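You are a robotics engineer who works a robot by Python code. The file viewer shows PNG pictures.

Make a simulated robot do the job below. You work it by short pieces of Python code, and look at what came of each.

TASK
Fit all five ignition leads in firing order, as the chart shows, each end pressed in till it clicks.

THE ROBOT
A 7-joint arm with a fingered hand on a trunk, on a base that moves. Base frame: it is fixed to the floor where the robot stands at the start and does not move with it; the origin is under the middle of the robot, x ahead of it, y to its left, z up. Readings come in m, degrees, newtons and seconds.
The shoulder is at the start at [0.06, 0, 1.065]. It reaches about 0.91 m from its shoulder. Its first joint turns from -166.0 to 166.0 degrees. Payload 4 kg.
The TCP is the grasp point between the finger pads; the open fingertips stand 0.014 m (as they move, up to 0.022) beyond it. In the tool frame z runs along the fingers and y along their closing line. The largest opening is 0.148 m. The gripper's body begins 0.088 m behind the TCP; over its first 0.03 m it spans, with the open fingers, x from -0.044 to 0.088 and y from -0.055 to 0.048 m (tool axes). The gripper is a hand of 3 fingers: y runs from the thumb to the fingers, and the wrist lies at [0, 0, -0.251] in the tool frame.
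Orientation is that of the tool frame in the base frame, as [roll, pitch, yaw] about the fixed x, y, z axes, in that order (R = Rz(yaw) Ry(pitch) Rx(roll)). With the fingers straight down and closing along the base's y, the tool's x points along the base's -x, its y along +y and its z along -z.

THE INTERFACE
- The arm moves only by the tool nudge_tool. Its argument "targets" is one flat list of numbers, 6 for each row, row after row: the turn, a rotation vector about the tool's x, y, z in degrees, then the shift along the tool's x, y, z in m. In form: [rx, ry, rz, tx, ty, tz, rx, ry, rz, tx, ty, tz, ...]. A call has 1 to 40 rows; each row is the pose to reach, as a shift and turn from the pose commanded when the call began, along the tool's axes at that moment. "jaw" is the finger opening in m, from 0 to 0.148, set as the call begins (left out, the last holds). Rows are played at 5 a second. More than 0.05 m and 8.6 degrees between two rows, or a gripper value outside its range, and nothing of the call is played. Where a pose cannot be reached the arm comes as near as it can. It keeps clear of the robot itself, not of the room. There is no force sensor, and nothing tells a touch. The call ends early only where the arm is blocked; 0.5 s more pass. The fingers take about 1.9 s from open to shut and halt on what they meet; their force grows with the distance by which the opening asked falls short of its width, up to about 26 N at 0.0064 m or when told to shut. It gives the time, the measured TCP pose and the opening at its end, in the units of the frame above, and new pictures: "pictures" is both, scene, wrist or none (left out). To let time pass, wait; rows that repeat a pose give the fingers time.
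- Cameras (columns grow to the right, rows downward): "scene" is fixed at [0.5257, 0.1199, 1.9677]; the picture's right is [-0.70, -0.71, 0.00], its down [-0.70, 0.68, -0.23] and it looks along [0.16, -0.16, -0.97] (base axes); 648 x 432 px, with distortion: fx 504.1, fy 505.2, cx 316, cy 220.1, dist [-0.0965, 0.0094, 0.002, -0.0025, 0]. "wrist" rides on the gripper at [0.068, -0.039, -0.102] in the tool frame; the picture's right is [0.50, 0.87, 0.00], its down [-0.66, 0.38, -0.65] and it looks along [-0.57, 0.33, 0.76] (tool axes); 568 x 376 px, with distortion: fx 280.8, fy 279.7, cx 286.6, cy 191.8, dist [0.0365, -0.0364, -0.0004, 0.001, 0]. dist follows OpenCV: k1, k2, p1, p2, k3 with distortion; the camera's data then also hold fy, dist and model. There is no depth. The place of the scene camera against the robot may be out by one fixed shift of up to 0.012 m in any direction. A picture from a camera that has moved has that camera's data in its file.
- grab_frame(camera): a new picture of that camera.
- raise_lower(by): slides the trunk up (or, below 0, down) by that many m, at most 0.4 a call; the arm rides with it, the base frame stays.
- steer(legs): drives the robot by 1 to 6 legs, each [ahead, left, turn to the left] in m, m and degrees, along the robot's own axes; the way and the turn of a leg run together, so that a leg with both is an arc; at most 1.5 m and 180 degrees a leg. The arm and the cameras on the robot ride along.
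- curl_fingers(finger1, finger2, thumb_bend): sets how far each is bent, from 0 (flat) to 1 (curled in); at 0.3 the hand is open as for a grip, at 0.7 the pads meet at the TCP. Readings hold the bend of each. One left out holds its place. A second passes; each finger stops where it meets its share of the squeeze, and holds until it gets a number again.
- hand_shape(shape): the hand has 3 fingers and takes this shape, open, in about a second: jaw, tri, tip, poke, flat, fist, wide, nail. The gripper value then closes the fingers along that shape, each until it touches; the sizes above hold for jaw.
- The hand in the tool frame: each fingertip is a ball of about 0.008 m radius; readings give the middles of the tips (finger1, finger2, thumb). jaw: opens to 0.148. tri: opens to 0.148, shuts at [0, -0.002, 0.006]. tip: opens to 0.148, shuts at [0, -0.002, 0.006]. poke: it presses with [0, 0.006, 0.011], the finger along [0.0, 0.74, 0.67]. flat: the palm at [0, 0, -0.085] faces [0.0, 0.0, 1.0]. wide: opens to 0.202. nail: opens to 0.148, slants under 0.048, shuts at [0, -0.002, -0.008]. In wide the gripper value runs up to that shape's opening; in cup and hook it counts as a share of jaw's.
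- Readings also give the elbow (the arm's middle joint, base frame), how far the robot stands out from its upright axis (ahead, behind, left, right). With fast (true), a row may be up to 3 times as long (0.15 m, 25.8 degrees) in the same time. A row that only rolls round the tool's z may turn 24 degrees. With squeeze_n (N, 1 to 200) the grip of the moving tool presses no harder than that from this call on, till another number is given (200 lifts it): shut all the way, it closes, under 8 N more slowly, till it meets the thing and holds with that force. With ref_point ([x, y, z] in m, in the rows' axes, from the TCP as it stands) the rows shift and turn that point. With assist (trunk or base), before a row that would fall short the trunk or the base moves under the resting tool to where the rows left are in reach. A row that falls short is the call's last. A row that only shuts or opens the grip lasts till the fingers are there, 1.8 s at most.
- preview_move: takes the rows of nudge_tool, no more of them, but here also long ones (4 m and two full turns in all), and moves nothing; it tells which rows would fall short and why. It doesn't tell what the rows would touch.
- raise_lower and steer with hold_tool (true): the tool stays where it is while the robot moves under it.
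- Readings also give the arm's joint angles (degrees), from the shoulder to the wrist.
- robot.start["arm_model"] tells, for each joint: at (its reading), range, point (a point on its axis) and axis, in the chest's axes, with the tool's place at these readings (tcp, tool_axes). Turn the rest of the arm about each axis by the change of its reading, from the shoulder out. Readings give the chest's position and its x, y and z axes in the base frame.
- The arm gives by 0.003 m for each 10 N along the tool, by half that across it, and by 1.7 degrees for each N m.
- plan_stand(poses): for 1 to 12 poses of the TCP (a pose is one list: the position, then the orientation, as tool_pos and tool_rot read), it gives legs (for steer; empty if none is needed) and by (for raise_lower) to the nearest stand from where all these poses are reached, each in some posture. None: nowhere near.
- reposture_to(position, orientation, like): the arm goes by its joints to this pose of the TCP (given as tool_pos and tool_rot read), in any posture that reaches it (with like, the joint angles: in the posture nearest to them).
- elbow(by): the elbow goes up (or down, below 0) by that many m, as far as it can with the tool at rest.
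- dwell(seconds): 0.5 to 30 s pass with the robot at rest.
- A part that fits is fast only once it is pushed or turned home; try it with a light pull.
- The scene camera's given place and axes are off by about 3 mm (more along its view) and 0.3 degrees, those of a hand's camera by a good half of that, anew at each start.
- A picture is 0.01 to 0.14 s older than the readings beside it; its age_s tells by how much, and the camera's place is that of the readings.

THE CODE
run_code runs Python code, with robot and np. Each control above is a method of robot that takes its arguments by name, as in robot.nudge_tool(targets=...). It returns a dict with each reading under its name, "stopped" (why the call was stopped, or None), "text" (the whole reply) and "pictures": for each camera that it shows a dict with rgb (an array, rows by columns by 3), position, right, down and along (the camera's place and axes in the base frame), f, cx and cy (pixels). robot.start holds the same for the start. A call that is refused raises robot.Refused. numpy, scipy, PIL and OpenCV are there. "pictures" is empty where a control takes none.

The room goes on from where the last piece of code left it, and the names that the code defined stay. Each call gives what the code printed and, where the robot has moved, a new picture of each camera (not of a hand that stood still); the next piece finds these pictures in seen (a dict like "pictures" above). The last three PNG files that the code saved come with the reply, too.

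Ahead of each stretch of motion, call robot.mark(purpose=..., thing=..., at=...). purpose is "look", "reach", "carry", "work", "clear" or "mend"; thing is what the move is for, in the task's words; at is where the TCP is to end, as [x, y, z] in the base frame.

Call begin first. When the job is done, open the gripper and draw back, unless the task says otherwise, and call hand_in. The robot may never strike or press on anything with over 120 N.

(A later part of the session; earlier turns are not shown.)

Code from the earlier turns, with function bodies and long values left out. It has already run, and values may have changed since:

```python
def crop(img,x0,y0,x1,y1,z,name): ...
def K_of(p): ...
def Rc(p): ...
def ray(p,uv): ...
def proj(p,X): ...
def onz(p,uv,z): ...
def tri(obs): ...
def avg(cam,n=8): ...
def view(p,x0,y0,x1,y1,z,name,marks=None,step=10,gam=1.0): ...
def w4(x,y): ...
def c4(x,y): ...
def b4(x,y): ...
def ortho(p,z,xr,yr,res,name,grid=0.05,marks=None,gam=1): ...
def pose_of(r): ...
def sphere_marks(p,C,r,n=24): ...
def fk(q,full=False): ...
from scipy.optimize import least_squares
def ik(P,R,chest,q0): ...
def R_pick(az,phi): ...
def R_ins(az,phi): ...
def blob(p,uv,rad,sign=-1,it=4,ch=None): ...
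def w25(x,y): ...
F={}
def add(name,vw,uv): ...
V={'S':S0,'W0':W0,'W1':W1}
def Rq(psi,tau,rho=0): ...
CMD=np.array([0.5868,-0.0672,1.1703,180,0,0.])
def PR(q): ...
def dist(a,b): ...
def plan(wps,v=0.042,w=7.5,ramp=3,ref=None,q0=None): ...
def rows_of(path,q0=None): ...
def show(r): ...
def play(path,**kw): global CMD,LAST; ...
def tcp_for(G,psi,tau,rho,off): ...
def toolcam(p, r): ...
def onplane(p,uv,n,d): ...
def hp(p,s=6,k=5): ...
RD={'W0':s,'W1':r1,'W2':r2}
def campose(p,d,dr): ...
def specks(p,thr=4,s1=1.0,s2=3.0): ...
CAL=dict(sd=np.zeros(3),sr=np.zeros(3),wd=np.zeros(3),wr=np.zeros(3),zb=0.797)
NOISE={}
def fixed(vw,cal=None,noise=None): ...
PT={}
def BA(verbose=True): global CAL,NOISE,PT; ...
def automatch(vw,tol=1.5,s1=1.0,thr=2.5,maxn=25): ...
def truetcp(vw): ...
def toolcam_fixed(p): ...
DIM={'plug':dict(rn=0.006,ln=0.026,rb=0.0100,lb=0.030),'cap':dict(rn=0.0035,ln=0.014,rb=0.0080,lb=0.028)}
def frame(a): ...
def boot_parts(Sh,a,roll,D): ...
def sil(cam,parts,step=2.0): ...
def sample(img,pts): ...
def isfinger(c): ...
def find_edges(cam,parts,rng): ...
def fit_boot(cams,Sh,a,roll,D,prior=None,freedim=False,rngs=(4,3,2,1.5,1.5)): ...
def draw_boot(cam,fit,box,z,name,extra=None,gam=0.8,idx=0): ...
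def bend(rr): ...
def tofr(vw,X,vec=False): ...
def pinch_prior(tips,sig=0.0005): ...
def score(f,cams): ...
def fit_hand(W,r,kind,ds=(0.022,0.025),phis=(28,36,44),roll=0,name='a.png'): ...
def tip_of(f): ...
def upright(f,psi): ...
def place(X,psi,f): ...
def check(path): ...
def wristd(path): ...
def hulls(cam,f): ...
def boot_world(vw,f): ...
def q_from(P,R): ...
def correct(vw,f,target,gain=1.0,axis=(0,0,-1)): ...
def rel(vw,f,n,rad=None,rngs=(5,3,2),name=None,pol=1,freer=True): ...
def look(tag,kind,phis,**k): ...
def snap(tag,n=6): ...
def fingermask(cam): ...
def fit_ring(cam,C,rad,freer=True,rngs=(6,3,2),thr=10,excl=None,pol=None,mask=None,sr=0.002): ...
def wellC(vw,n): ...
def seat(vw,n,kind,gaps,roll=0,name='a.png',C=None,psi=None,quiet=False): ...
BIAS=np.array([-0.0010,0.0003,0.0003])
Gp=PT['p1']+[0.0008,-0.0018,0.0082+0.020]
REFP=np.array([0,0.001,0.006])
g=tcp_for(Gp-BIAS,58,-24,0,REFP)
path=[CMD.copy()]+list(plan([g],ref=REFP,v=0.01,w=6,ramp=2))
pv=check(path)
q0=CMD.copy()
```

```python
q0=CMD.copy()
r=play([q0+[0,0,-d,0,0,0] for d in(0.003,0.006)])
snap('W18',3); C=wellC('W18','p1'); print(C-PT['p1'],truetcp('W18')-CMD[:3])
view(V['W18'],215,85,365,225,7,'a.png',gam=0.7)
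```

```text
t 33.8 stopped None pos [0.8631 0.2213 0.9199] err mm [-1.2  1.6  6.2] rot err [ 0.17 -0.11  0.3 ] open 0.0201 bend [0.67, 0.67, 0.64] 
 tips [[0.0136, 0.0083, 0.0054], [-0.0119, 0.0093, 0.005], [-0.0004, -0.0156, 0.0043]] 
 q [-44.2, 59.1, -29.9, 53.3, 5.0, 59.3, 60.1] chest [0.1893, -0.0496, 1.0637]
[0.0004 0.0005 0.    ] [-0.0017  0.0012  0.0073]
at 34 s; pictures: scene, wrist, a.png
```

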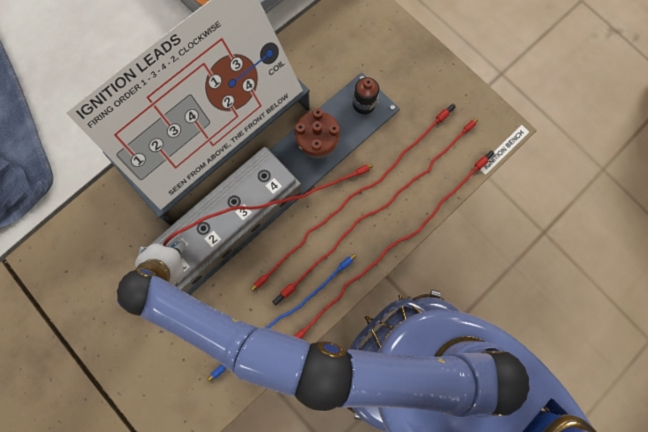

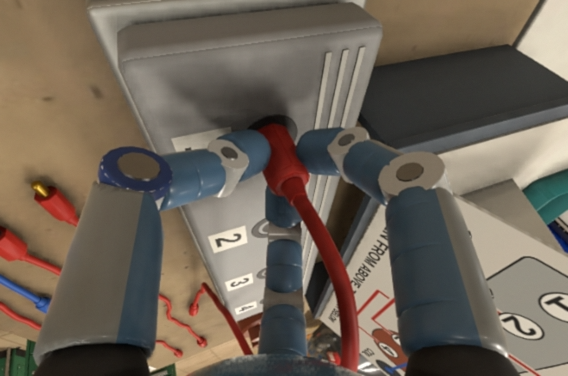

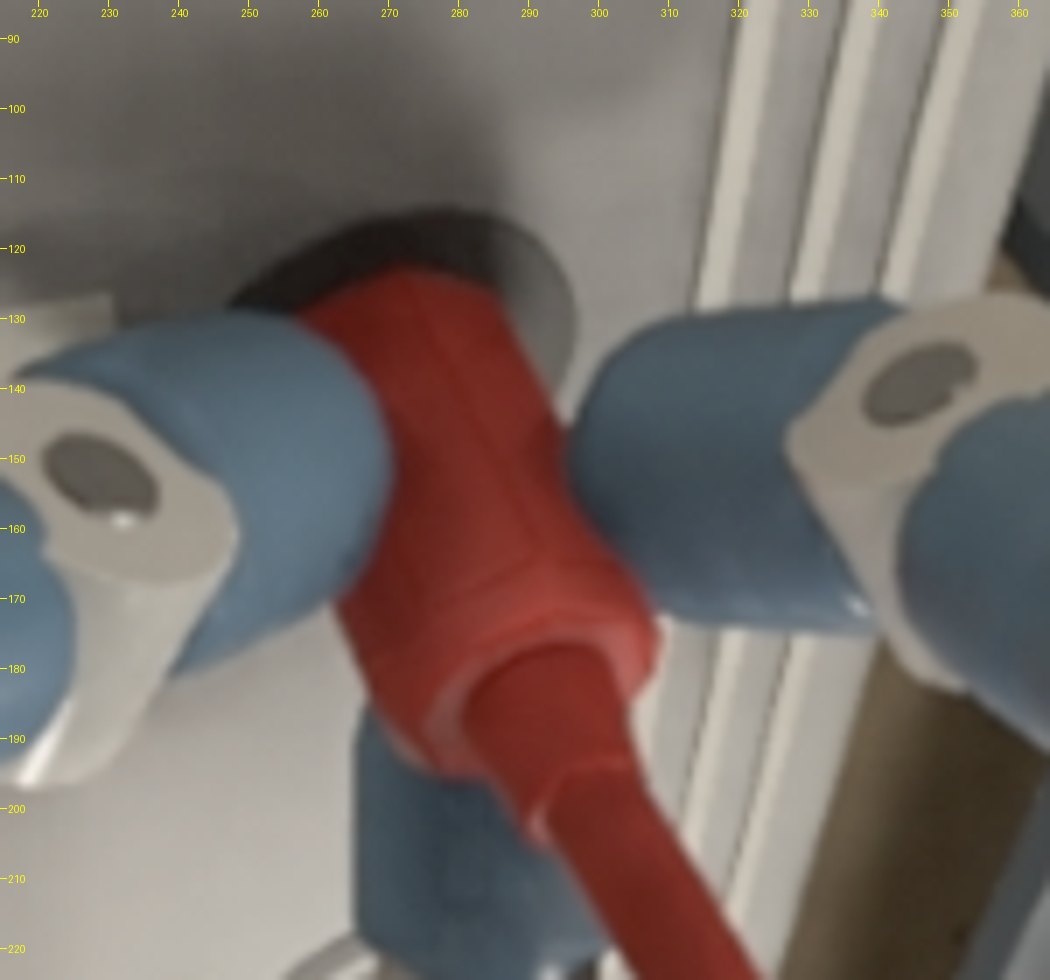

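```python
q0=CMD.copy()
r=play([q0+[0,0,-d,0,0,0] for d in(0.003,)])
snap('W19',3); C=wellC('W19','p1'); print(C-PT['p1'],truetcp('W19')-CMD[:3])
view(V['W19'],215,85,365,225,7,'a.png',gam=0.7)
robot.mark(purpose='work',thing='light pull on the boot in plug 1',at=list(q0[:3]+[0,0,0.010]))
r=play([q0+[0,0,d,0,0,0] for d in(0.002,0.007,0.0095)])
snap('W20',3); C=wellC('W20','p1'); print(C-PT['p1'],truetcp('W20')-CMD[:3])
view(V['W20'],215,85,365,225,7,'b.png',gam=0.7)
```

```text
t 34.2 stopped None pos [0.863  0.2214 0.9196] err mm [-1.3  1.7  8.9] rot err [ 0.06 -0.28  0.5 ] open 0.0201 bend [0.67, 0.67, 0.64] 
 tips [[0.0128, 0.0084, 0.0052], [-0.0119, 0.0093, 0.005], [-0.0004, -0.0156, 0.0043]] 
 q [-44.3, 59.1, -29.9, 53.4, 5.0, 59.1, 60.2] chest [0.1891, -0.0498, 1.0638]
[0.0004 0.0006 0.    ] [-0.0015  0.0013  0.0102]
t 35.1 stopped None pos [0.8656 0.2209 0.921 ] err mm [ 1.3  1.2 -2.2] rot err [-0.12  0.19  0.2 ] open 0.0202 bend [0.67, 0.67, 0.64] 
 tips [[0.0129, 0.0069, 0.0043], [-0.0128, 0.007, 0.0051], [-0.0002, -0.016, 0.0034]] 
 q [-44.0, 59.0, -29.8, 52.7, 5.0, 60.2, 59.9] chest [0.1904, -0.0488, 1.0645]
[0.0015 0.0014 0.    ] [ 0.0004  0.0003 -0.0013]
at 35 s; pictures: scene, wrist, a.png, b.png
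```

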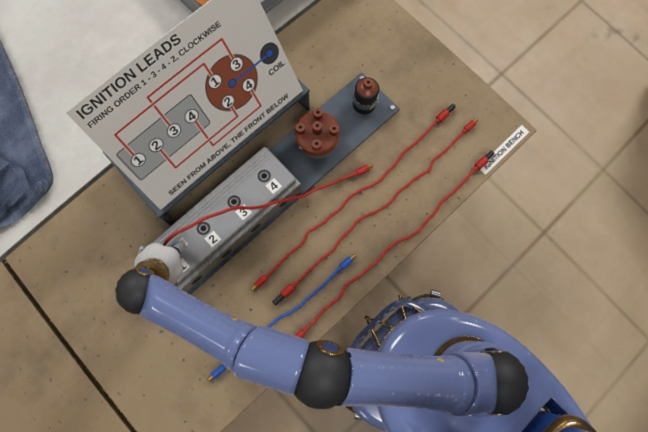

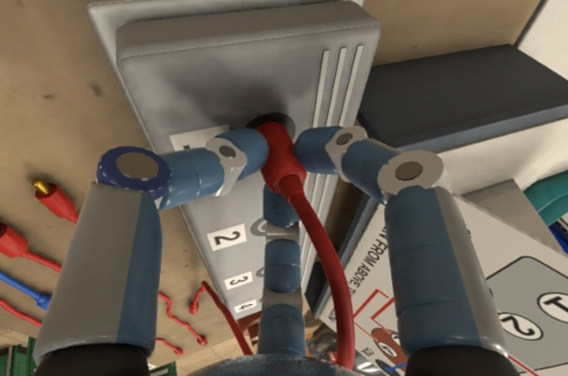

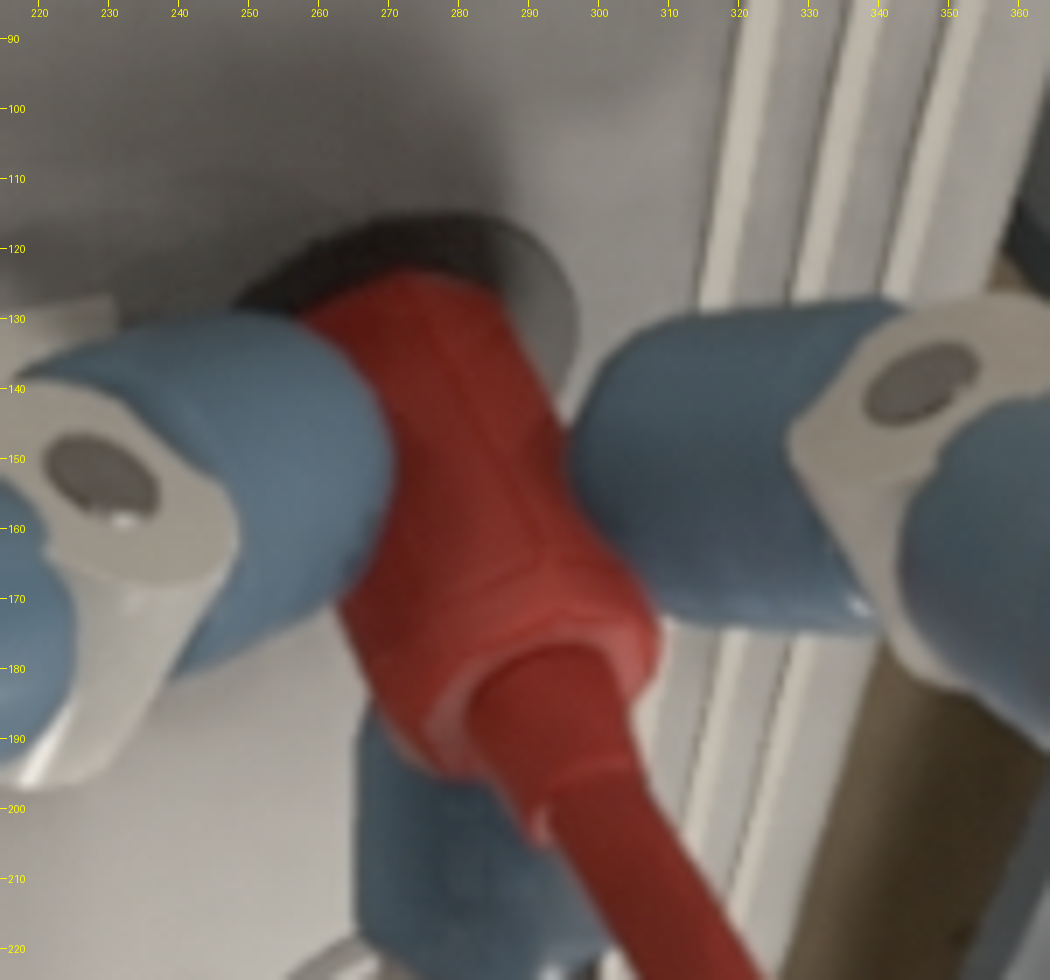

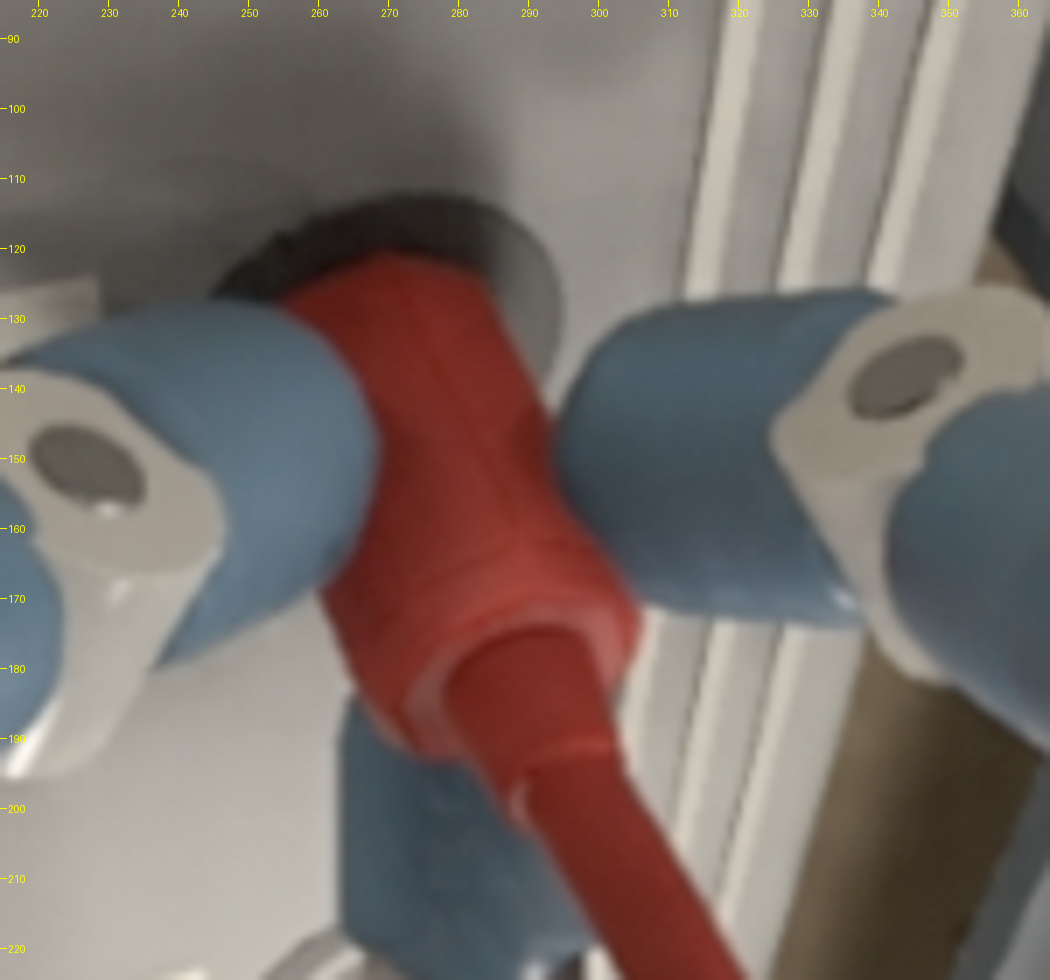

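```python
q0=CMD.copy(); q0[2]-=0.002
hh=np.array([np.sin(np.radians(58)),-np.cos(np.radians(58)),0])
a=q0.copy(); a[:3]+=-0.045*hh+[0,0,0.03]
b=np.array([0.72,0.17,1.01,90,-10,0])
robot.mark(purpose='clear',thing='plug boot of lead 1',at=list(b[:3]))
path=[q0]+list(plan([a,b],q0=q0,v=0.035)); pv=check(path)
r=play(path,jaw=0.042)
snap('W21'); S21=avg('scene')
view(S21,120,100,420,330,4,'a.png'); view(V['W21'],0,0,568,376,2.5,'b.png',step=20)
```

```text
10 every row is in reach
t 38.2 stopped None pos [0.72   0.1687 1.0095] err mm [ 0.  -1.3 -0.5] rot err [ 0.2 -0.1  0.1] open 0.0434 bend [0.59, 0.58, 0.58] 
 tips [[0.0249, 0.0138, 0.0045], [-0.0256, 0.0149, 0.0062], [0.0008, -0.0297, 0.0046]] 
 q [-42.3, 24.7, -20.4, 91.0, 5.3, 56.3, 21.7] chest [0.1901, -0.0491, 1.0648]
at 38 s; pictures: scene, wrist, a.png, b.png
```

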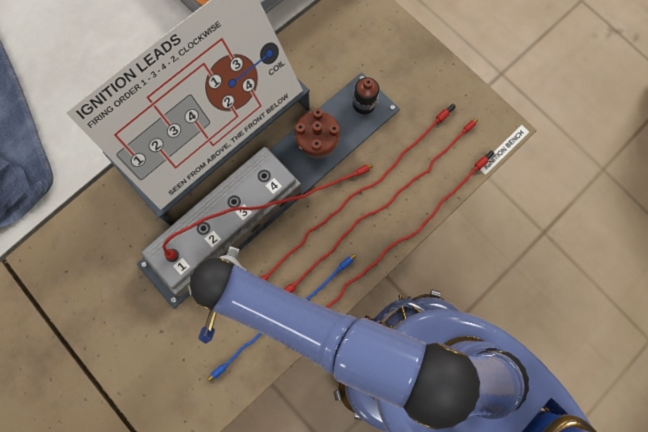

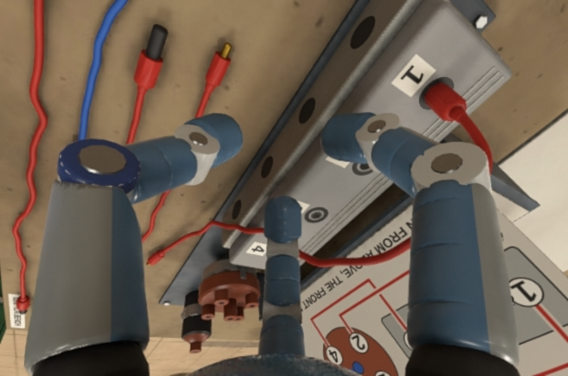

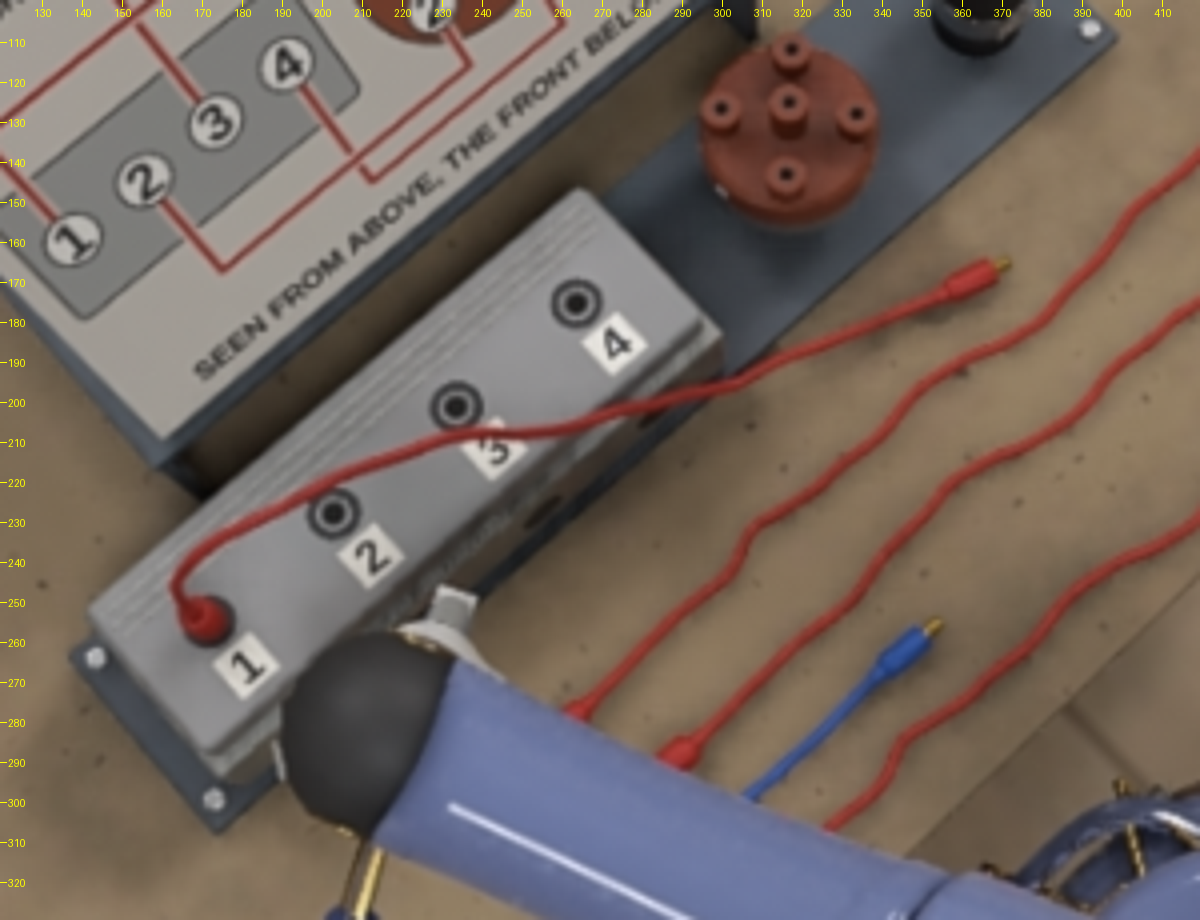

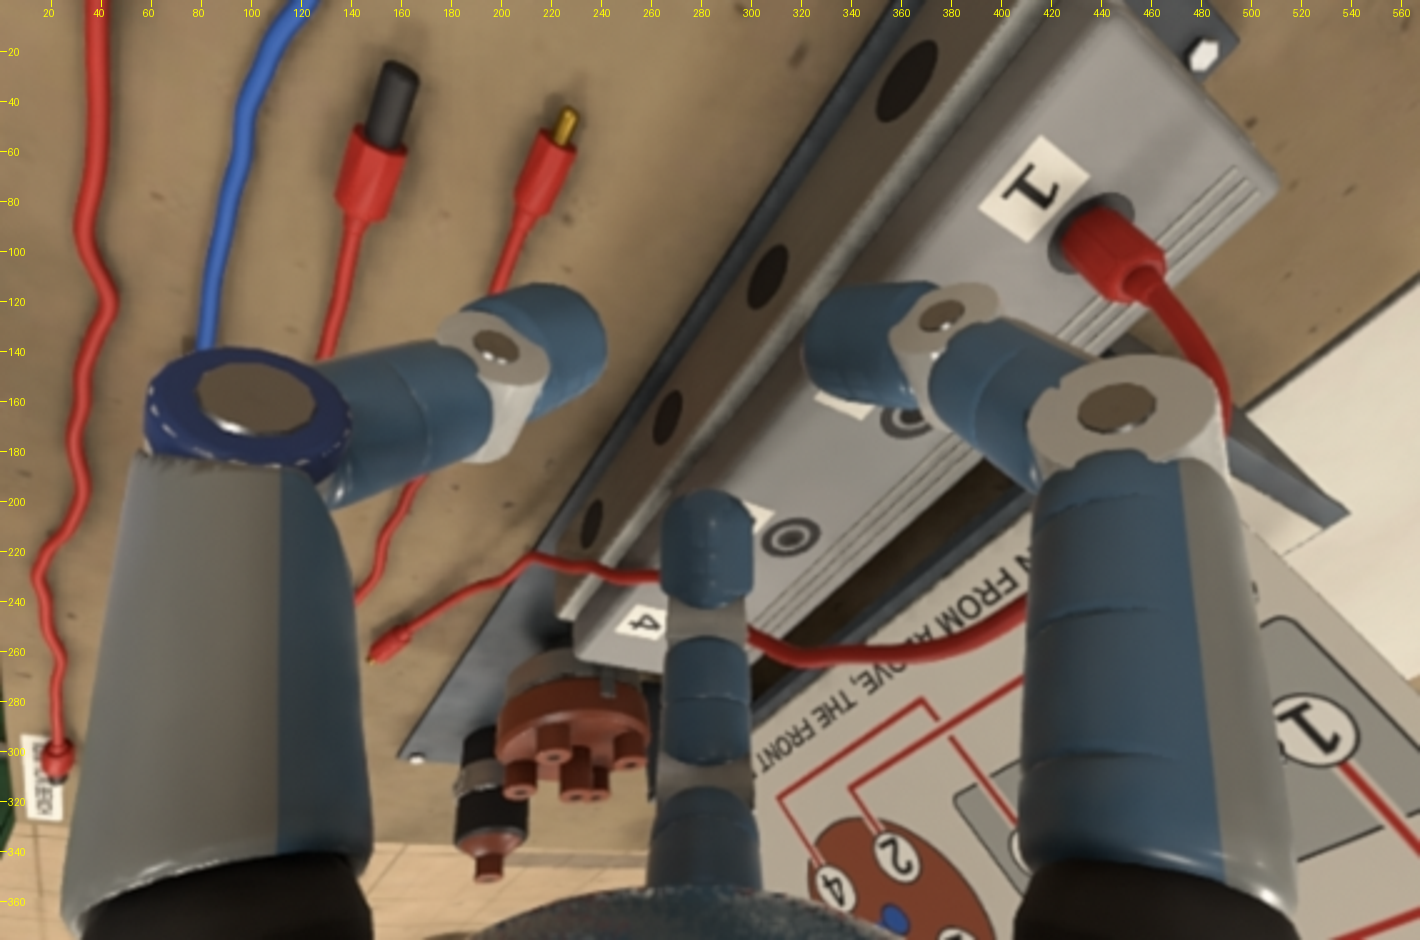

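```python
print(automatch('W21',2.5,1.3,1.8))
c=fixed('W21'); C,rd,Y=fit_ring(c,PT['p3'],0.0148,pol=1,rngs=(3,2,1.5)); add('p3','W21',proj(c,C))
BA()
zb=CAL['zb']
fB=fit_boot([fixed('W21'),fixed('W1')],np.array([0.7045,0.1375,zb+0.0075]),[0.02,1,0],0,DIM['cap'],freedim=True,prior=lambda S,a,r,D:[a[2]/0.02,r/2],rngs=(3,2,1.5,1.5))
print(fB[:4],fB[5]); draw_boot(fixed('W21'),fB,(185,30,255,110),12,'a.png')
def scn(p): return campose(p,CAL['sd'],CAL['sr'])
def curve3d(cs,ps,cw,pw):
    pw=np.array(pw,float); t=np.linspace(0,len(pw)-1,300); dense=np.c_[np.interp(t,range(len(pw)),pw[:,0]),np.interp(t,range(len(pw)),pw[:,1])]
    for u in ps:
        zs=np.linspace(0.79,1.2,400); X=np.array([onz(cs,u,z) for z in zs]); uv=proj(cw,X)
        D=np.linalg.norm(uv[:,None]-dense[None],axis=2); i=D.min(1).argmin(); print(np.round(X[i],3),round(D.min(),1))
g4=lambda x,y:(x/4+120-.5,y/4+100-.5)
curve3d(scn(S21),[g4(*p) for p in[(1008,263),(972,275),(940,292),(860,322),(790,355),(740,378),(680,397),(600,417),(540,432),(470,434),(400,452),(320,487),(240,528)]],fixed('W21'),
 [w25(*p) for p in[(366,662),(385,648),(410,634),(460,598),(505,578),(533,555),(570,565),(620,577),(660,577),(750,635),(800,657),(900,655),(960,640),(1025,610),(1180,520),(1222,420),(1200,360)]])
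_=ortho(scn(S21),0.809,(0.62,0.92),(-0.35,0.05),0.0003,'b.png',grid=0.02)
```

```text
7
{'sd': array([-1.3, -0.8, -4.5]), 'sr': array([ 1.4,  0.6, -2.5]), 'wd': array([ 0.5,  1.5, -1.5]), 'wr': array([-2.6, -0.5, -3.1]), 'zb': np.float64(801.2)} cost 23.957307107547916
S 57 rms 0.1 [0. 0. 0. 0. 0. 0.] []
W0 37 rms 0.12 [ 0.1  0.3 -0.4  0.5  0.1  0.3] []
W1 32 rms 0.12 [-0.3 -0.3  0.3 -0.2 -0.1  0.9] []
W2 18 rms 0.07 [-0.1 -0.3 -0.6  0.  -0.4 -0.1] []
W3 7 rms 0.08 [-0.2 -0.4 -0.1 -0.2 -0.2  0.2] []
W7 6 rms 0.08 [ 0.8  0.3  0.5 -0.3 -0.3 -0.3] []
W21 8 rms 0.05 [-0.2  0.4  0.4  0.1 -0.1 -0.5] []
p1 [0.8648 0.2199 0.8973]
p2 [0.8621 0.1323 0.8973]
p3 [0.8591 0.0444 0.8973]
p4 [ 0.8562 -0.0436  0.8972]
t1 [ 0.8785 -0.1779  0.9119]
t4 [ 0.8231 -0.2303  0.9119]
t2 [ 0.8248 -0.1762  0.9119]
tc [ 0.8507 -0.2037  0.924 ]
(array([0.7047, 0.137 , 0.8095]), array([0.0415, 0.9991, 0.0066]), np.float64(-0.12780655913935726), {'rn': np.float64(0.001998616037174057), 'ln': np.float64(0.013624250879521687), 'rb': np.float64(0.00832233484624436), 'lb': np.float64(0.02800054001972496)}) [0.1411 0.2799 0.6702 0.2457 0.6194 1.9203 0.1673 0.4455 0.1123 2.    ]
[ 0.72  -0.261  0.808] 0.1
[ 0.73  -0.24   0.806] 0.2
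[ 0.735 -0.217  0.814] 0.2
[ 0.756 -0.17   0.81 ] 0.1
[ 0.767 -0.122  0.827] 0.2
[ 0.777 -0.091  0.827] 0.1
[ 0.786 -0.053  0.86 ] 0.4
[ 0.8   -0.008  0.898] 0.3
[0.808 0.024 0.928] 0.6
[0.822 0.054 0.968] 0.4
[0.833 0.086 0.99 ] 0.6
[0.843 0.127 1.004] 0.7
[0.856 0.169 1.003] 1.0
at 38 s; pictures: a.png, b.png
```

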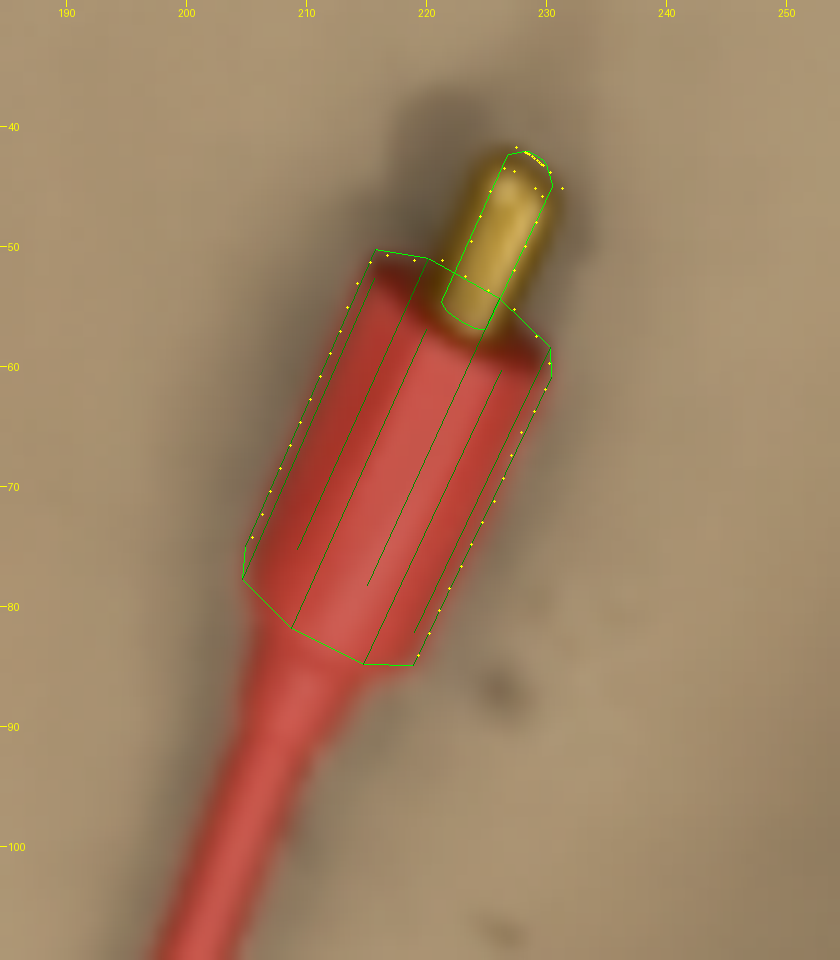

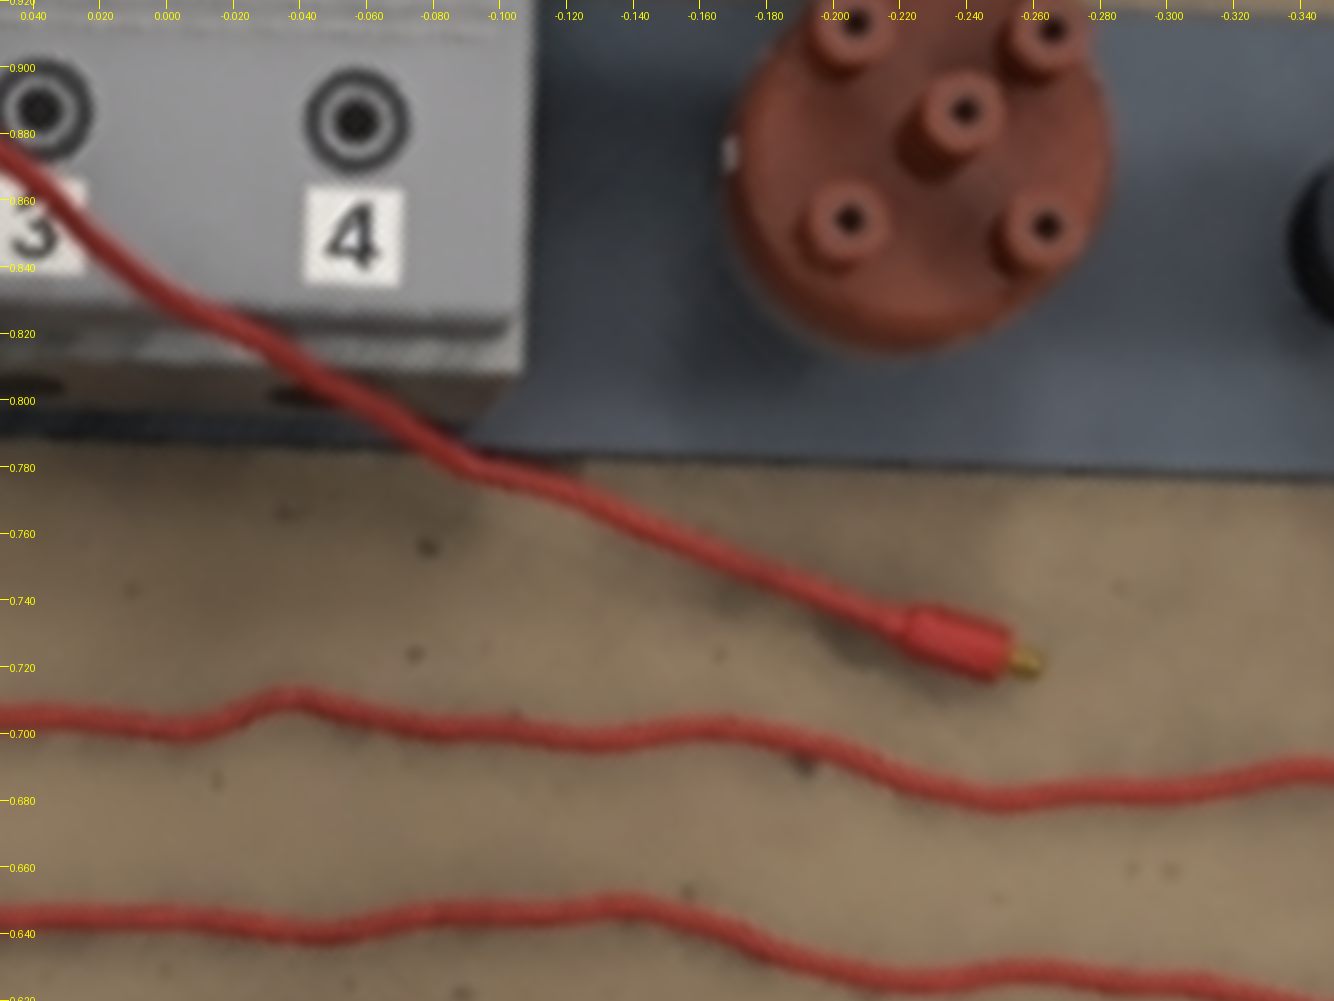

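```python
cs=fixed('S')
def c2(x,y): return (x/2-.5,y/2-.5)
for nm,a,b in [('cover FR',g4(703,316),None),('cover RR',g4(578,187),None),('cover RL',g4(88,610),None),('cover FL',g4(208,748),None)]:
    print(nm,onz(cs,a,0.897))
print('head FR',tri([(cs,g4(724,334)),(fixed('W21'),w25(563,617)),(fixed('W1'),w25(522,356))]))
print('plate FR',tri([(cs,(399,108.7)),(fixed('W21'),w25(399,756)),(fixed('W1'),w25(20,36))]))
print('coil',tri([(cs,F['co']['S']),(fixed('W21'),w25(488,878))]))
print('cap top rim', tri([(cs,g4(720,192)),(fixed('W1'),(161,157.3))]))
print('chart corners',tri([(cs,c2(322,421)),(fixed('W1'),w25(735,665))]), tri([(cs,(308.6,90.3)),(fixed('W7'),w25(610,640))])[0])
print('chart FL',tri([(cs,c2(322,421)),(fixed('W7'),w25(848,291)),(fixed('W8'),w25(810,236))]))
print('chart TL',tri([(cs,c2(134,226)),(fixed('W21'),(700,500))])[0])
```

```text
cover FR [ 0.8018 -0.0885  0.897 ]
cover RR [ 0.9062 -0.0912  0.897 ]
cover RL [0.9165 0.2631 0.897 ]
cover FL [0.8144 0.2647 0.897 ]
head FR (array([ 0.7954, -0.0941,  0.865 ]), [array([-0.9,  0.1]), array([-1.7, -0.5]), array([-1. ,  0.4])])
plate FR (array([ 0.7758, -0.4199,  0.8055]), [array([-0. , -0.1]), array([-0.1,  0. ]), array([0.2, 0. ])])
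coil (array([ 0.8457, -0.3643,  0.9216]), [array([0.2, 0.1]), array([0.3, 0. ])])
cap top rim (array([ 0.8537, -0.1511,  0.8774]), [array([ 0. , -0.1]), array([0.1, 0. ])])
chart corners (array([0.9496, 0.1688, 0.9241]), [array([ 0.1, -1.5]), array([ 1.4, -0.4])]) [ 0.9415 -0.2829  0.8315]
chart FL (array([0.9558, 0.173 , 0.9057]), [array([-0.6, -0. ]), array([-0.5,  1.6]), array([-0.8, -1. ])])
chart TL [1.086  0.1439 1.1791]
at 38 s; pictures: none, as the robot has not moved
```

```python
PT['co']=np.array([0.8457,-0.3643,0.9216])
YAW=np.arctan2(PT['p1'][0]-PT['p4'][0],PT['p1'][1]-PT['p4'][1]); ex_=np.array([np.cos(YAW),-np.sin(YAW),0]); ey_=np.array([np.sin(YAW),np.cos(YAW),0])
O_=PT['p4']*[1,1,0]
def sdbox(X,lo_,hi_):
    L=np.c_[(X-O_)@ex_,(X-O_)@ey_,X[:,2]]; d=np.maximum(np.array(lo_)-L,L-np.array(hi_)); return np.linalg.norm(np.maximum(d,0),axis=1)+np.minimum(d.max(1),0)
def sdcyl(X,c,r,top):
    d=np.c_[np.hypot(X[:,0]-c[0],X[:,1]-c[1])-r,X[:,2]-top]; return np.linalg.norm(np.maximum(d,0),axis=1)+np.minimum(d.max(1),0)
FITTED={'p1':'plug'}
def obstacles(X,skip=()):
    D={'bench':X[:,2]-0.8012,'plate':sdbox(X,(-0.068,-0.378,0),(0.068,0.335,0.807)),'head':sdbox(X,(-0.060,-0.053,0),(0.060,0.316,0.866)),'cover':sdbox(X,(-0.053,-0.047,0),(0.053,0.309,0.8975)),
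       'dist':sdcyl(X,PT['tc'],0.052,0.893),'coilb':sdcyl(X,PT['co'],0.026,0.897)}
    for n in('t1','t2','t3','t4','tc','co'): D[n]=sdcyl(X,PT[n],0.0107,PT[n][2])
    for n,k in FITTED.items(): D['boot '+n]=np.minimum(sdcyl(X,PT[n],DIM[k]['rb'],PT[n][2]+0.033),sdcyl(X,PT[n],0.005,PT[n][2]+0.044))
    L=np.c_[(X-O_)@ex_,X[:,2]]-[0.10,0.906]; u=np.array([np.cos(np.radians(55)),np.sin(np.radians(55))]); t=np.clip(L@u,0,0.3); D['chart']=np.hypot(np.linalg.norm(L-np.outer(t,u),axis=1),np.maximum(0,abs((X-O_)@ey_+0.012)-0.235))-0.008
    return {k:v for k,v in D.items() if k not in skip}
def hand_spheres(rs):
    S=[];N=[]
    for nm,az,r_ in zip(('f1','f2','th'),(30,150,-90),rs):
        e=np.array([np.cos(np.radians(az)),np.sin(np.radians(az)),0]); Z=np.array([0,0,1.])
        J=[(r_+0.001,0.005,0.0095),(np.interp(r_,[0.008,0.0256,0.082],[0.025,0.039,0.077]),-0.012,0.0105),(np.interp(r_,[0.008,0.0256,0.082],[0.047,0.054,0.064]),-0.042,0.012),(0.035,-0.085,0.013)]
        for k,(a,b) in enumerate(zip(J[:-1],J[1:])):
            for t in np.linspace(0,1,5):
                v=np.array(a)*(1-t)+np.array(b)*t; S.append([*(e*v[0]+Z*v[1]),v[2]]); N.append(nm+str(k))
        for z in(-0.10,-0.12): S.append([*(e*0.028+Z*z),0.021]);N.append('palm')
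    S.append([0,0,-0.118,0.036]);N.append('palm')
    for z in(-0.15,-0.17,-0.19,-0.21): S.append([0,0,z,0.036]);N.append('neck')
    S.append([0,0,-0.251,0.046]);N.append('wrist')
    S.append([0.074,-0.043,-0.110,0.02]);N.append('cam'); S.append([0.05,-0.029,-0.115,0.01]);N.append('cam')
    return np.array(S),N
def clear(q,rs,skip=(),n=3,tipsbench=False):
    P,R=PR(q); S,N=hand_spheres(rs); X=P+S[:,:3]@R.T; out=[]
    for k,d in obstacles(X,skip).items():
        d=d-S[:,3]
        if k=='bench' and not tipsbench: d=np.where([m in('f10','f20','f11','f21') for m in N],1,d)
        i=d.argmin(); out.append((round(d[i]*1000,1),k,N[i]))
    return [(float(a),b,c) for a,b,c in sorted(out)[:n]]
Sh=np.array([0.724,-0.251,0.8087]); az=-108; a=np.array([np.cos(np.radians(az)),np.sin(np.radians(az)),0]); G=Sh-a*0.023; G[2]=0.8104
for phi in(36,42,48):
    for daz in(0,6,12):
        q=tcp_for(G,270+az+daz+0,90-phi,0,[0,0.009,0.006]); print(phi,daz,q[3],clear(q,(0.021,0.021,0.021)))
print()
for phi in (25,36,45):
  for psi in(70,90,110,135,160,180):
    q=tcp_for(PT['t1']+[0,0,0.023],psi,-phi,0,[0,0.008,0.006]); print(phi,psi,clear(q,(0.0155,0.0155,0.011),skip=('t1',)),wristd([q]))
```

```text
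Traceback (most recent call last):
  File "code41", line 41, in <module>
    q=tcp_for(G,270+az+daz+0,90-phi,0,[0,0.009,0.006]); print(phi,daz,q[3],clear(q,(0.021,0.021,0.021)))
                                                                           ~~~~~^^^^^^^^^^^^^^^^^^^^^^^
  File "code41", line 33, in clear
    for k,d in obstacles(X,skip).items():
               ~~~~~~~~~^^^^^^^^
  File "code41", line 13, in obstacles
    for n in('t1','t2','t3','t4','tc','co'): D[n]=sdcyl(X,PT[n],0.0107,PT[n][2])
                                                          ~~^^^
KeyError: 't3'
at 38 s; pictures: none, as the robot has not moved
```

```python
_BA=BA
def BA(verbose=True):
    _BA(verbose)
    if 't3' not in PT: PT['t3']=onz(fixed('S'),F['t3']['S'],PT['t1'][2])
    if 'co' not in PT: PT['co']=onz(fixed('S'),F['co']['S'],0.9216)
BA(False); print(PT['t3'],PT['co'])
for phi in(36,42,48):
    for daz in(0,6,12):
        q=tcp_for(G,270+az+daz+0,90-phi,0,[0,0.009,0.006]); print(phi,daz,q[3],clear(q,(0.021,0.021,0.021)))
print()
for phi in (25,36,45):
  for psi in(70,90,110,135,160,180):
    q=tcp_for(PT['t1']+[0,0,0.023],psi,-phi,0,[0,0.008,0.006]); print(phi,psi,clear(q,(0.0155,0.0155,0.011),skip=('t1',)),wristd([q]))
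```

```text
[ 0.8767 -0.2314  0.9119] [ 0.8462 -0.3642  0.9216]
36 0 162.0 [(-2.1, 'dist', 'f21'), (2.1, 'cover', 'neck'), (2.1, 'plate', 'f21')]
36 6 168.0 [(2.5, 'dist', 'f21'), (3.2, 'plate', 'f21'), (11.6, 'bench', 'f12')]
36 12 174.0 [(4.8, 'plate', 'f21'), (7.9, 'dist', 'f21'), (11.6, 'bench', 'f12')]
42 0 162.0 [(-1.7, 'dist', 'f21'), (5.5, 'plate', 'f21'), (16.6, 'bench', 'f12')]
42 6 168.0 [(2.5, 'dist', 'f21'), (6.4, 'plate', 'f21'), (16.6, 'bench', 'f12')]
42 12 174.0 [(7.7, 'dist', 'f21'), (7.9, 'plate', 'f21'), (16.6, 'bench', 'f12')]
48 0 162.0 [(-1.2, 'dist', 'f21'), (7.8, 'plate', 'f21'), (17.0, 't2', 'palm')]
48 6 168.0 [(2.6, 'dist', 'f21'), (8.9, 'plate', 'f21'), (21.2, 'bench', 'th0')]
48 12 174.0 [(7.4, 'dist', 'f21'), (10.4, 'plate', 'f21'), (21.2, 'bench', 'th0')]

25 70 [(9.9, 'tc', 'f20'), (15.4, 't2', 'th0'), (24.8, 'dist', 'th0')] [0.535]
25 90 [(6.7, 'tc', 'th0'), (13.5, 't2', 'th0'), (24.8, 'dist', 'th0')] [0.537]
25 110 [(-0.6, 'tc', 'th0'), (16.2, 't2', 'th0'), (24.8, 'dist', 'th0')] [0.554]
25 135 [(-3.2, 'tc', 'th0'), (23.2, 't4', 'th1'), (23.7, 't3', 'th0')] [0.593]
25 160 [(0.7, 'tc', 'th0'), (15.3, 't3', 'th0'), (24.8, 'dist', 'th0')] [0.641]
25 180 [(8.3, 'tc', 'th0'), (13.5, 't3', 'th0'), (24.8, 'dist', 'th0')] [0.68]
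36 70 [(9.0, 't2', 'th0'), (9.7, 'tc', 'f20'), (21.4, 'dist', 'th0')] [0.491]
36 90 [(5.3, 'tc', 'th0'), (6.7, 't2', 'th0'), (21.4, 'dist', 'th0')] [0.493]
36 110 [(-4.8, 'tc', 'th0'), (10.1, 't2', 'th0'), (20.8, 't4', 'th1')] [0.518]
36 135 [(-7.7, 'tc', 'th0'), (13.3, 't4', 'th1'), (20.3, 't3', 'th0')] [0.574]
36 160 [(-2.8, 'tc', 'th0'), (8.8, 't3', 'th0'), (21.4, 'dist', 'th0')] [0.641]
36 180 [(6.7, 't3', 'th0'), (7.4, 'tc', 'th0'), (21.4, 'dist', 'th0')] [0.693]
45 70 [(3.2, 't2', 'th1'), (9.6, 'tc', 'f20'), (18.9, 'dist', 'th0')] [0.458]
45 90 [(1.5, 't2', 'th1'), (5.2, 'tc', 'th0'), (18.9, 'dist', 'th0')] [0.461]
45 110 [(-6.2, 'tc', 'th0'), (4.7, 't2', 'th1'), (13.8, 't4', 'th1')] [0.493]
45 135 [(-11.9, 'tc', 'th0'), (4.0, 't4', 'th1'), (17.5, 't3', 'th0')] [0.561]
45 160 [(-3.5, 'tc', 'th0'), (3.0, 't3', 'th1'), (16.6, 't4', 'th1')] [0.642]
45 180 [(1.4, 't3', 'th0'), (7.1, 'tc', 'th0'), (18.9, 'dist', 'th0')] [0.704]
at 38 s; pictures: none, as the robot has not moved
```

```python
BIAS=np.array([-0.0006,0.0,0.0])
PINC=np.array([0,0.009,0.006])
hov=tcp_for(G+[-0.004,0.004,0.035]-BIAS,169,52,0,PINC)
via=np.array([0.705,-0.08,0.96,140,28,0])
path=plan([via,hov]); pv=check(path)
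print(min((clear(q,(0.026,)*3)[0] for q in path)))
robot.mark(purpose='reach',thing='cap end of ignition lead 1',at=list(tcp_for(G,169,52,0,PINC)[:3]))
if 'every row' in pv['text']:
    r=play(path,jaw=0.034); snap('W22'); S22=avg('scene')
    view(V['W22'],0,0,568,376,2.5,'a.png',step=20)
```

```text
16 every row is in reach
(5.9, 'dist', 'f21')
t 41.9 stopped None pos [ 0.7275 -0.227   0.8567] err mm [-0.1 -1.1  0.5] rot err [ 0.12  0.08 -0.2 ] open 0.0332 bend [0.61, 0.61, 0.61] 
 tips [[0.0222, 0.013, 0.0064], [-0.0212, 0.0122, 0.0062], [0.0003, -0.0248, 0.0061]] 
 q [-19.3, 55.3, -25.7, 89.9, -35.6, 57.1, -52.4] chest [0.1908, -0.0489, 1.0653]
at 42 s; pictures: scene, wrist, a.png
```

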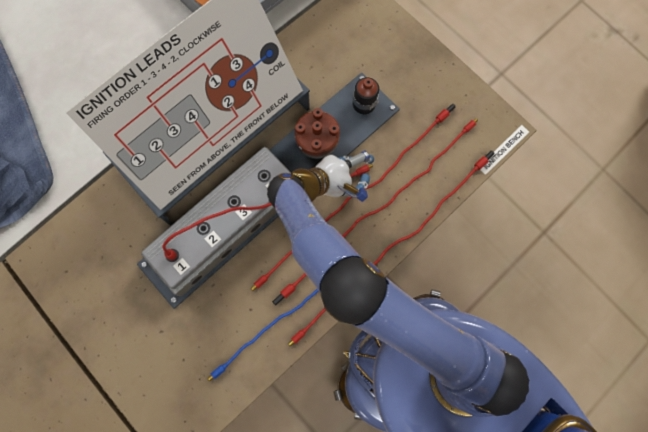

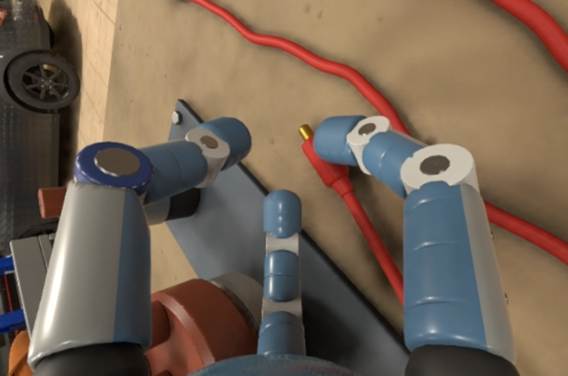

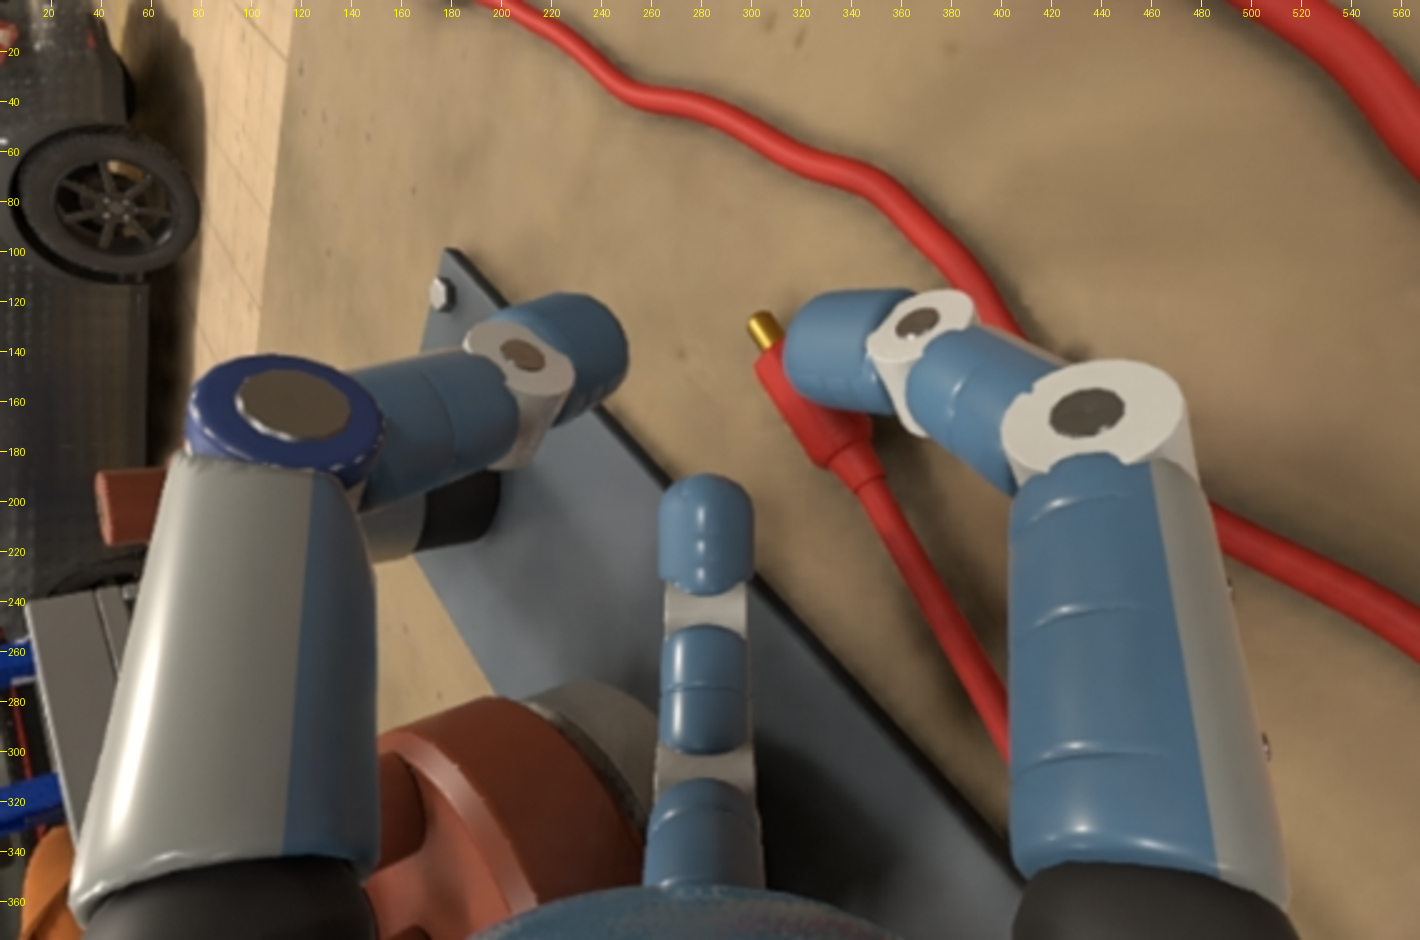

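```python
BRASS=[False]
def find_edges(cam,parts,rng):
    img=cam['rgb'].astype(np.float32); uv=[proj(cam,P) for P in parts]; E=[]
    brass=np.linalg.norm(parts[1][0]-parts[1][12])<0.0105
    ss=np.arange(-rng-1,rng+1.01,0.25)
    for k,i,j,t,n,w in sil(cam,parts):
        x=uv[k][i]*(1-t)+uv[k][j]*t; tg=np.array([-n[1],n[0]])
        pr=sample(img,[x+np.outer(ss,n)+o*tg for o in(-0.5,0,0.5)]).mean(0)
        if k==1 and brass:
            yv=(pr[:,1]-pr[:,2])/(pr.sum(1)+20)*400; g=yv[:-4]-yv[4:]; th=6
        else: g=np.linalg.norm(pr[4:]-pr[:-4],axis=1); th=9
        sm=ss[2:-2]; g2=g*np.exp(-(sm/(1.5*rng))**2); m=g2.argmax()
        if m<2 or m>len(g)-3 or g[m]<th: continue
        ww=np.clip(g[m-2:m+3]-0.7*g[m],0,None); s0=(ww*sm[m-2:m+3]).sum()/ww.sum()
        cin,cout=sample(img,[[x+n*(s0-2),x+n*(s0+2)]])[0]
        if isfinger(cin): continue
        if k==0 and not (cin[0]>1.5*cin[1] or cin[2]>1.35*cin[1]): continue
        E.append((k,i,j,t,n,x+n*s0,w))
    return E
DIM['cap']=dict(rn=0.0035,ln=0.0145,rb=0.0083,lb=0.028)
print(automatch('W22',3,1.8,1.5)); 
c=fixed('W22'); add('scr2','W22',blob(V['W22'],w25(440,294),9,1)); del F['scr2']['W22']
BA(False); print(NOISE.get('W22'),CAL['zb'])
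flat=lambda S,a,r,D:[a[2]/0.03,r/10,(S[2]-CAL['zb']-D['rb']*0.924)/0.0005]
fA=fit_boot([fixed('W22'),scn(S21)],Sh,a,0,DIM['cap'],freedim=True,prior=flat,rngs=(4,3,2,1.5,1.5))
print(fA[:4],fA[5],np.degrees(np.arctan2(fA[1][1],fA[1][0]))); draw_boot(fixed('W22'),fA,(280,110,370,210),10,'a.png')
fB=fit_boot([fixed('W21'),fixed('W1')],np.array([0.7045,0.1375,zb+0.0075]),[0.02,1,0],0,DIM['cap'],freedim=True,prior=flat,rngs=(3,2,1.5,1.5))
print(fB[:4],fB[5]); draw_boot(fixed('W21'),fB,(185,30,255,110),12,'b.png')
```

```text
7
[-0.0004  0.0002 -0.0013  0.0009  0.0007 -0.0002] 0.8019466719533334
(array([ 0.7248, -0.251 ,  0.8094]), array([-0.292 , -0.9564, -0.005 ]), np.float64(1.265875684276397), {'rn': np.float64(0.0034700333065721565), 'ln': np.float64(0.012392232650835907), 'rb': np.float64(0.008063747063299018), 'lb': np.float64(0.028001882063067786)}) [0.2016 0.3814 0.4559 0.5059 0.8555 4.7538 0.0973 0.4094 0.1155 2.    ] -106.97980122631337
(array([0.7048, 0.1365, 0.8097]), array([ 0.0373,  0.9993, -0.001 ]), np.float64(-2.513864002084659), {'rn': np.float64(0.0036041758694269955), 'ln': np.float64(0.012584543600992676), 'rb': np.float64(0.008419835621921478), 'lb': np.float64(0.02799987085207932)}) [0.1182 0.2881 0.4014 0.2616 0.8383 5.3073 0.1642 0.396  0.2211 2.    ]
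at 42 s; pictures: a.png, b.png
```

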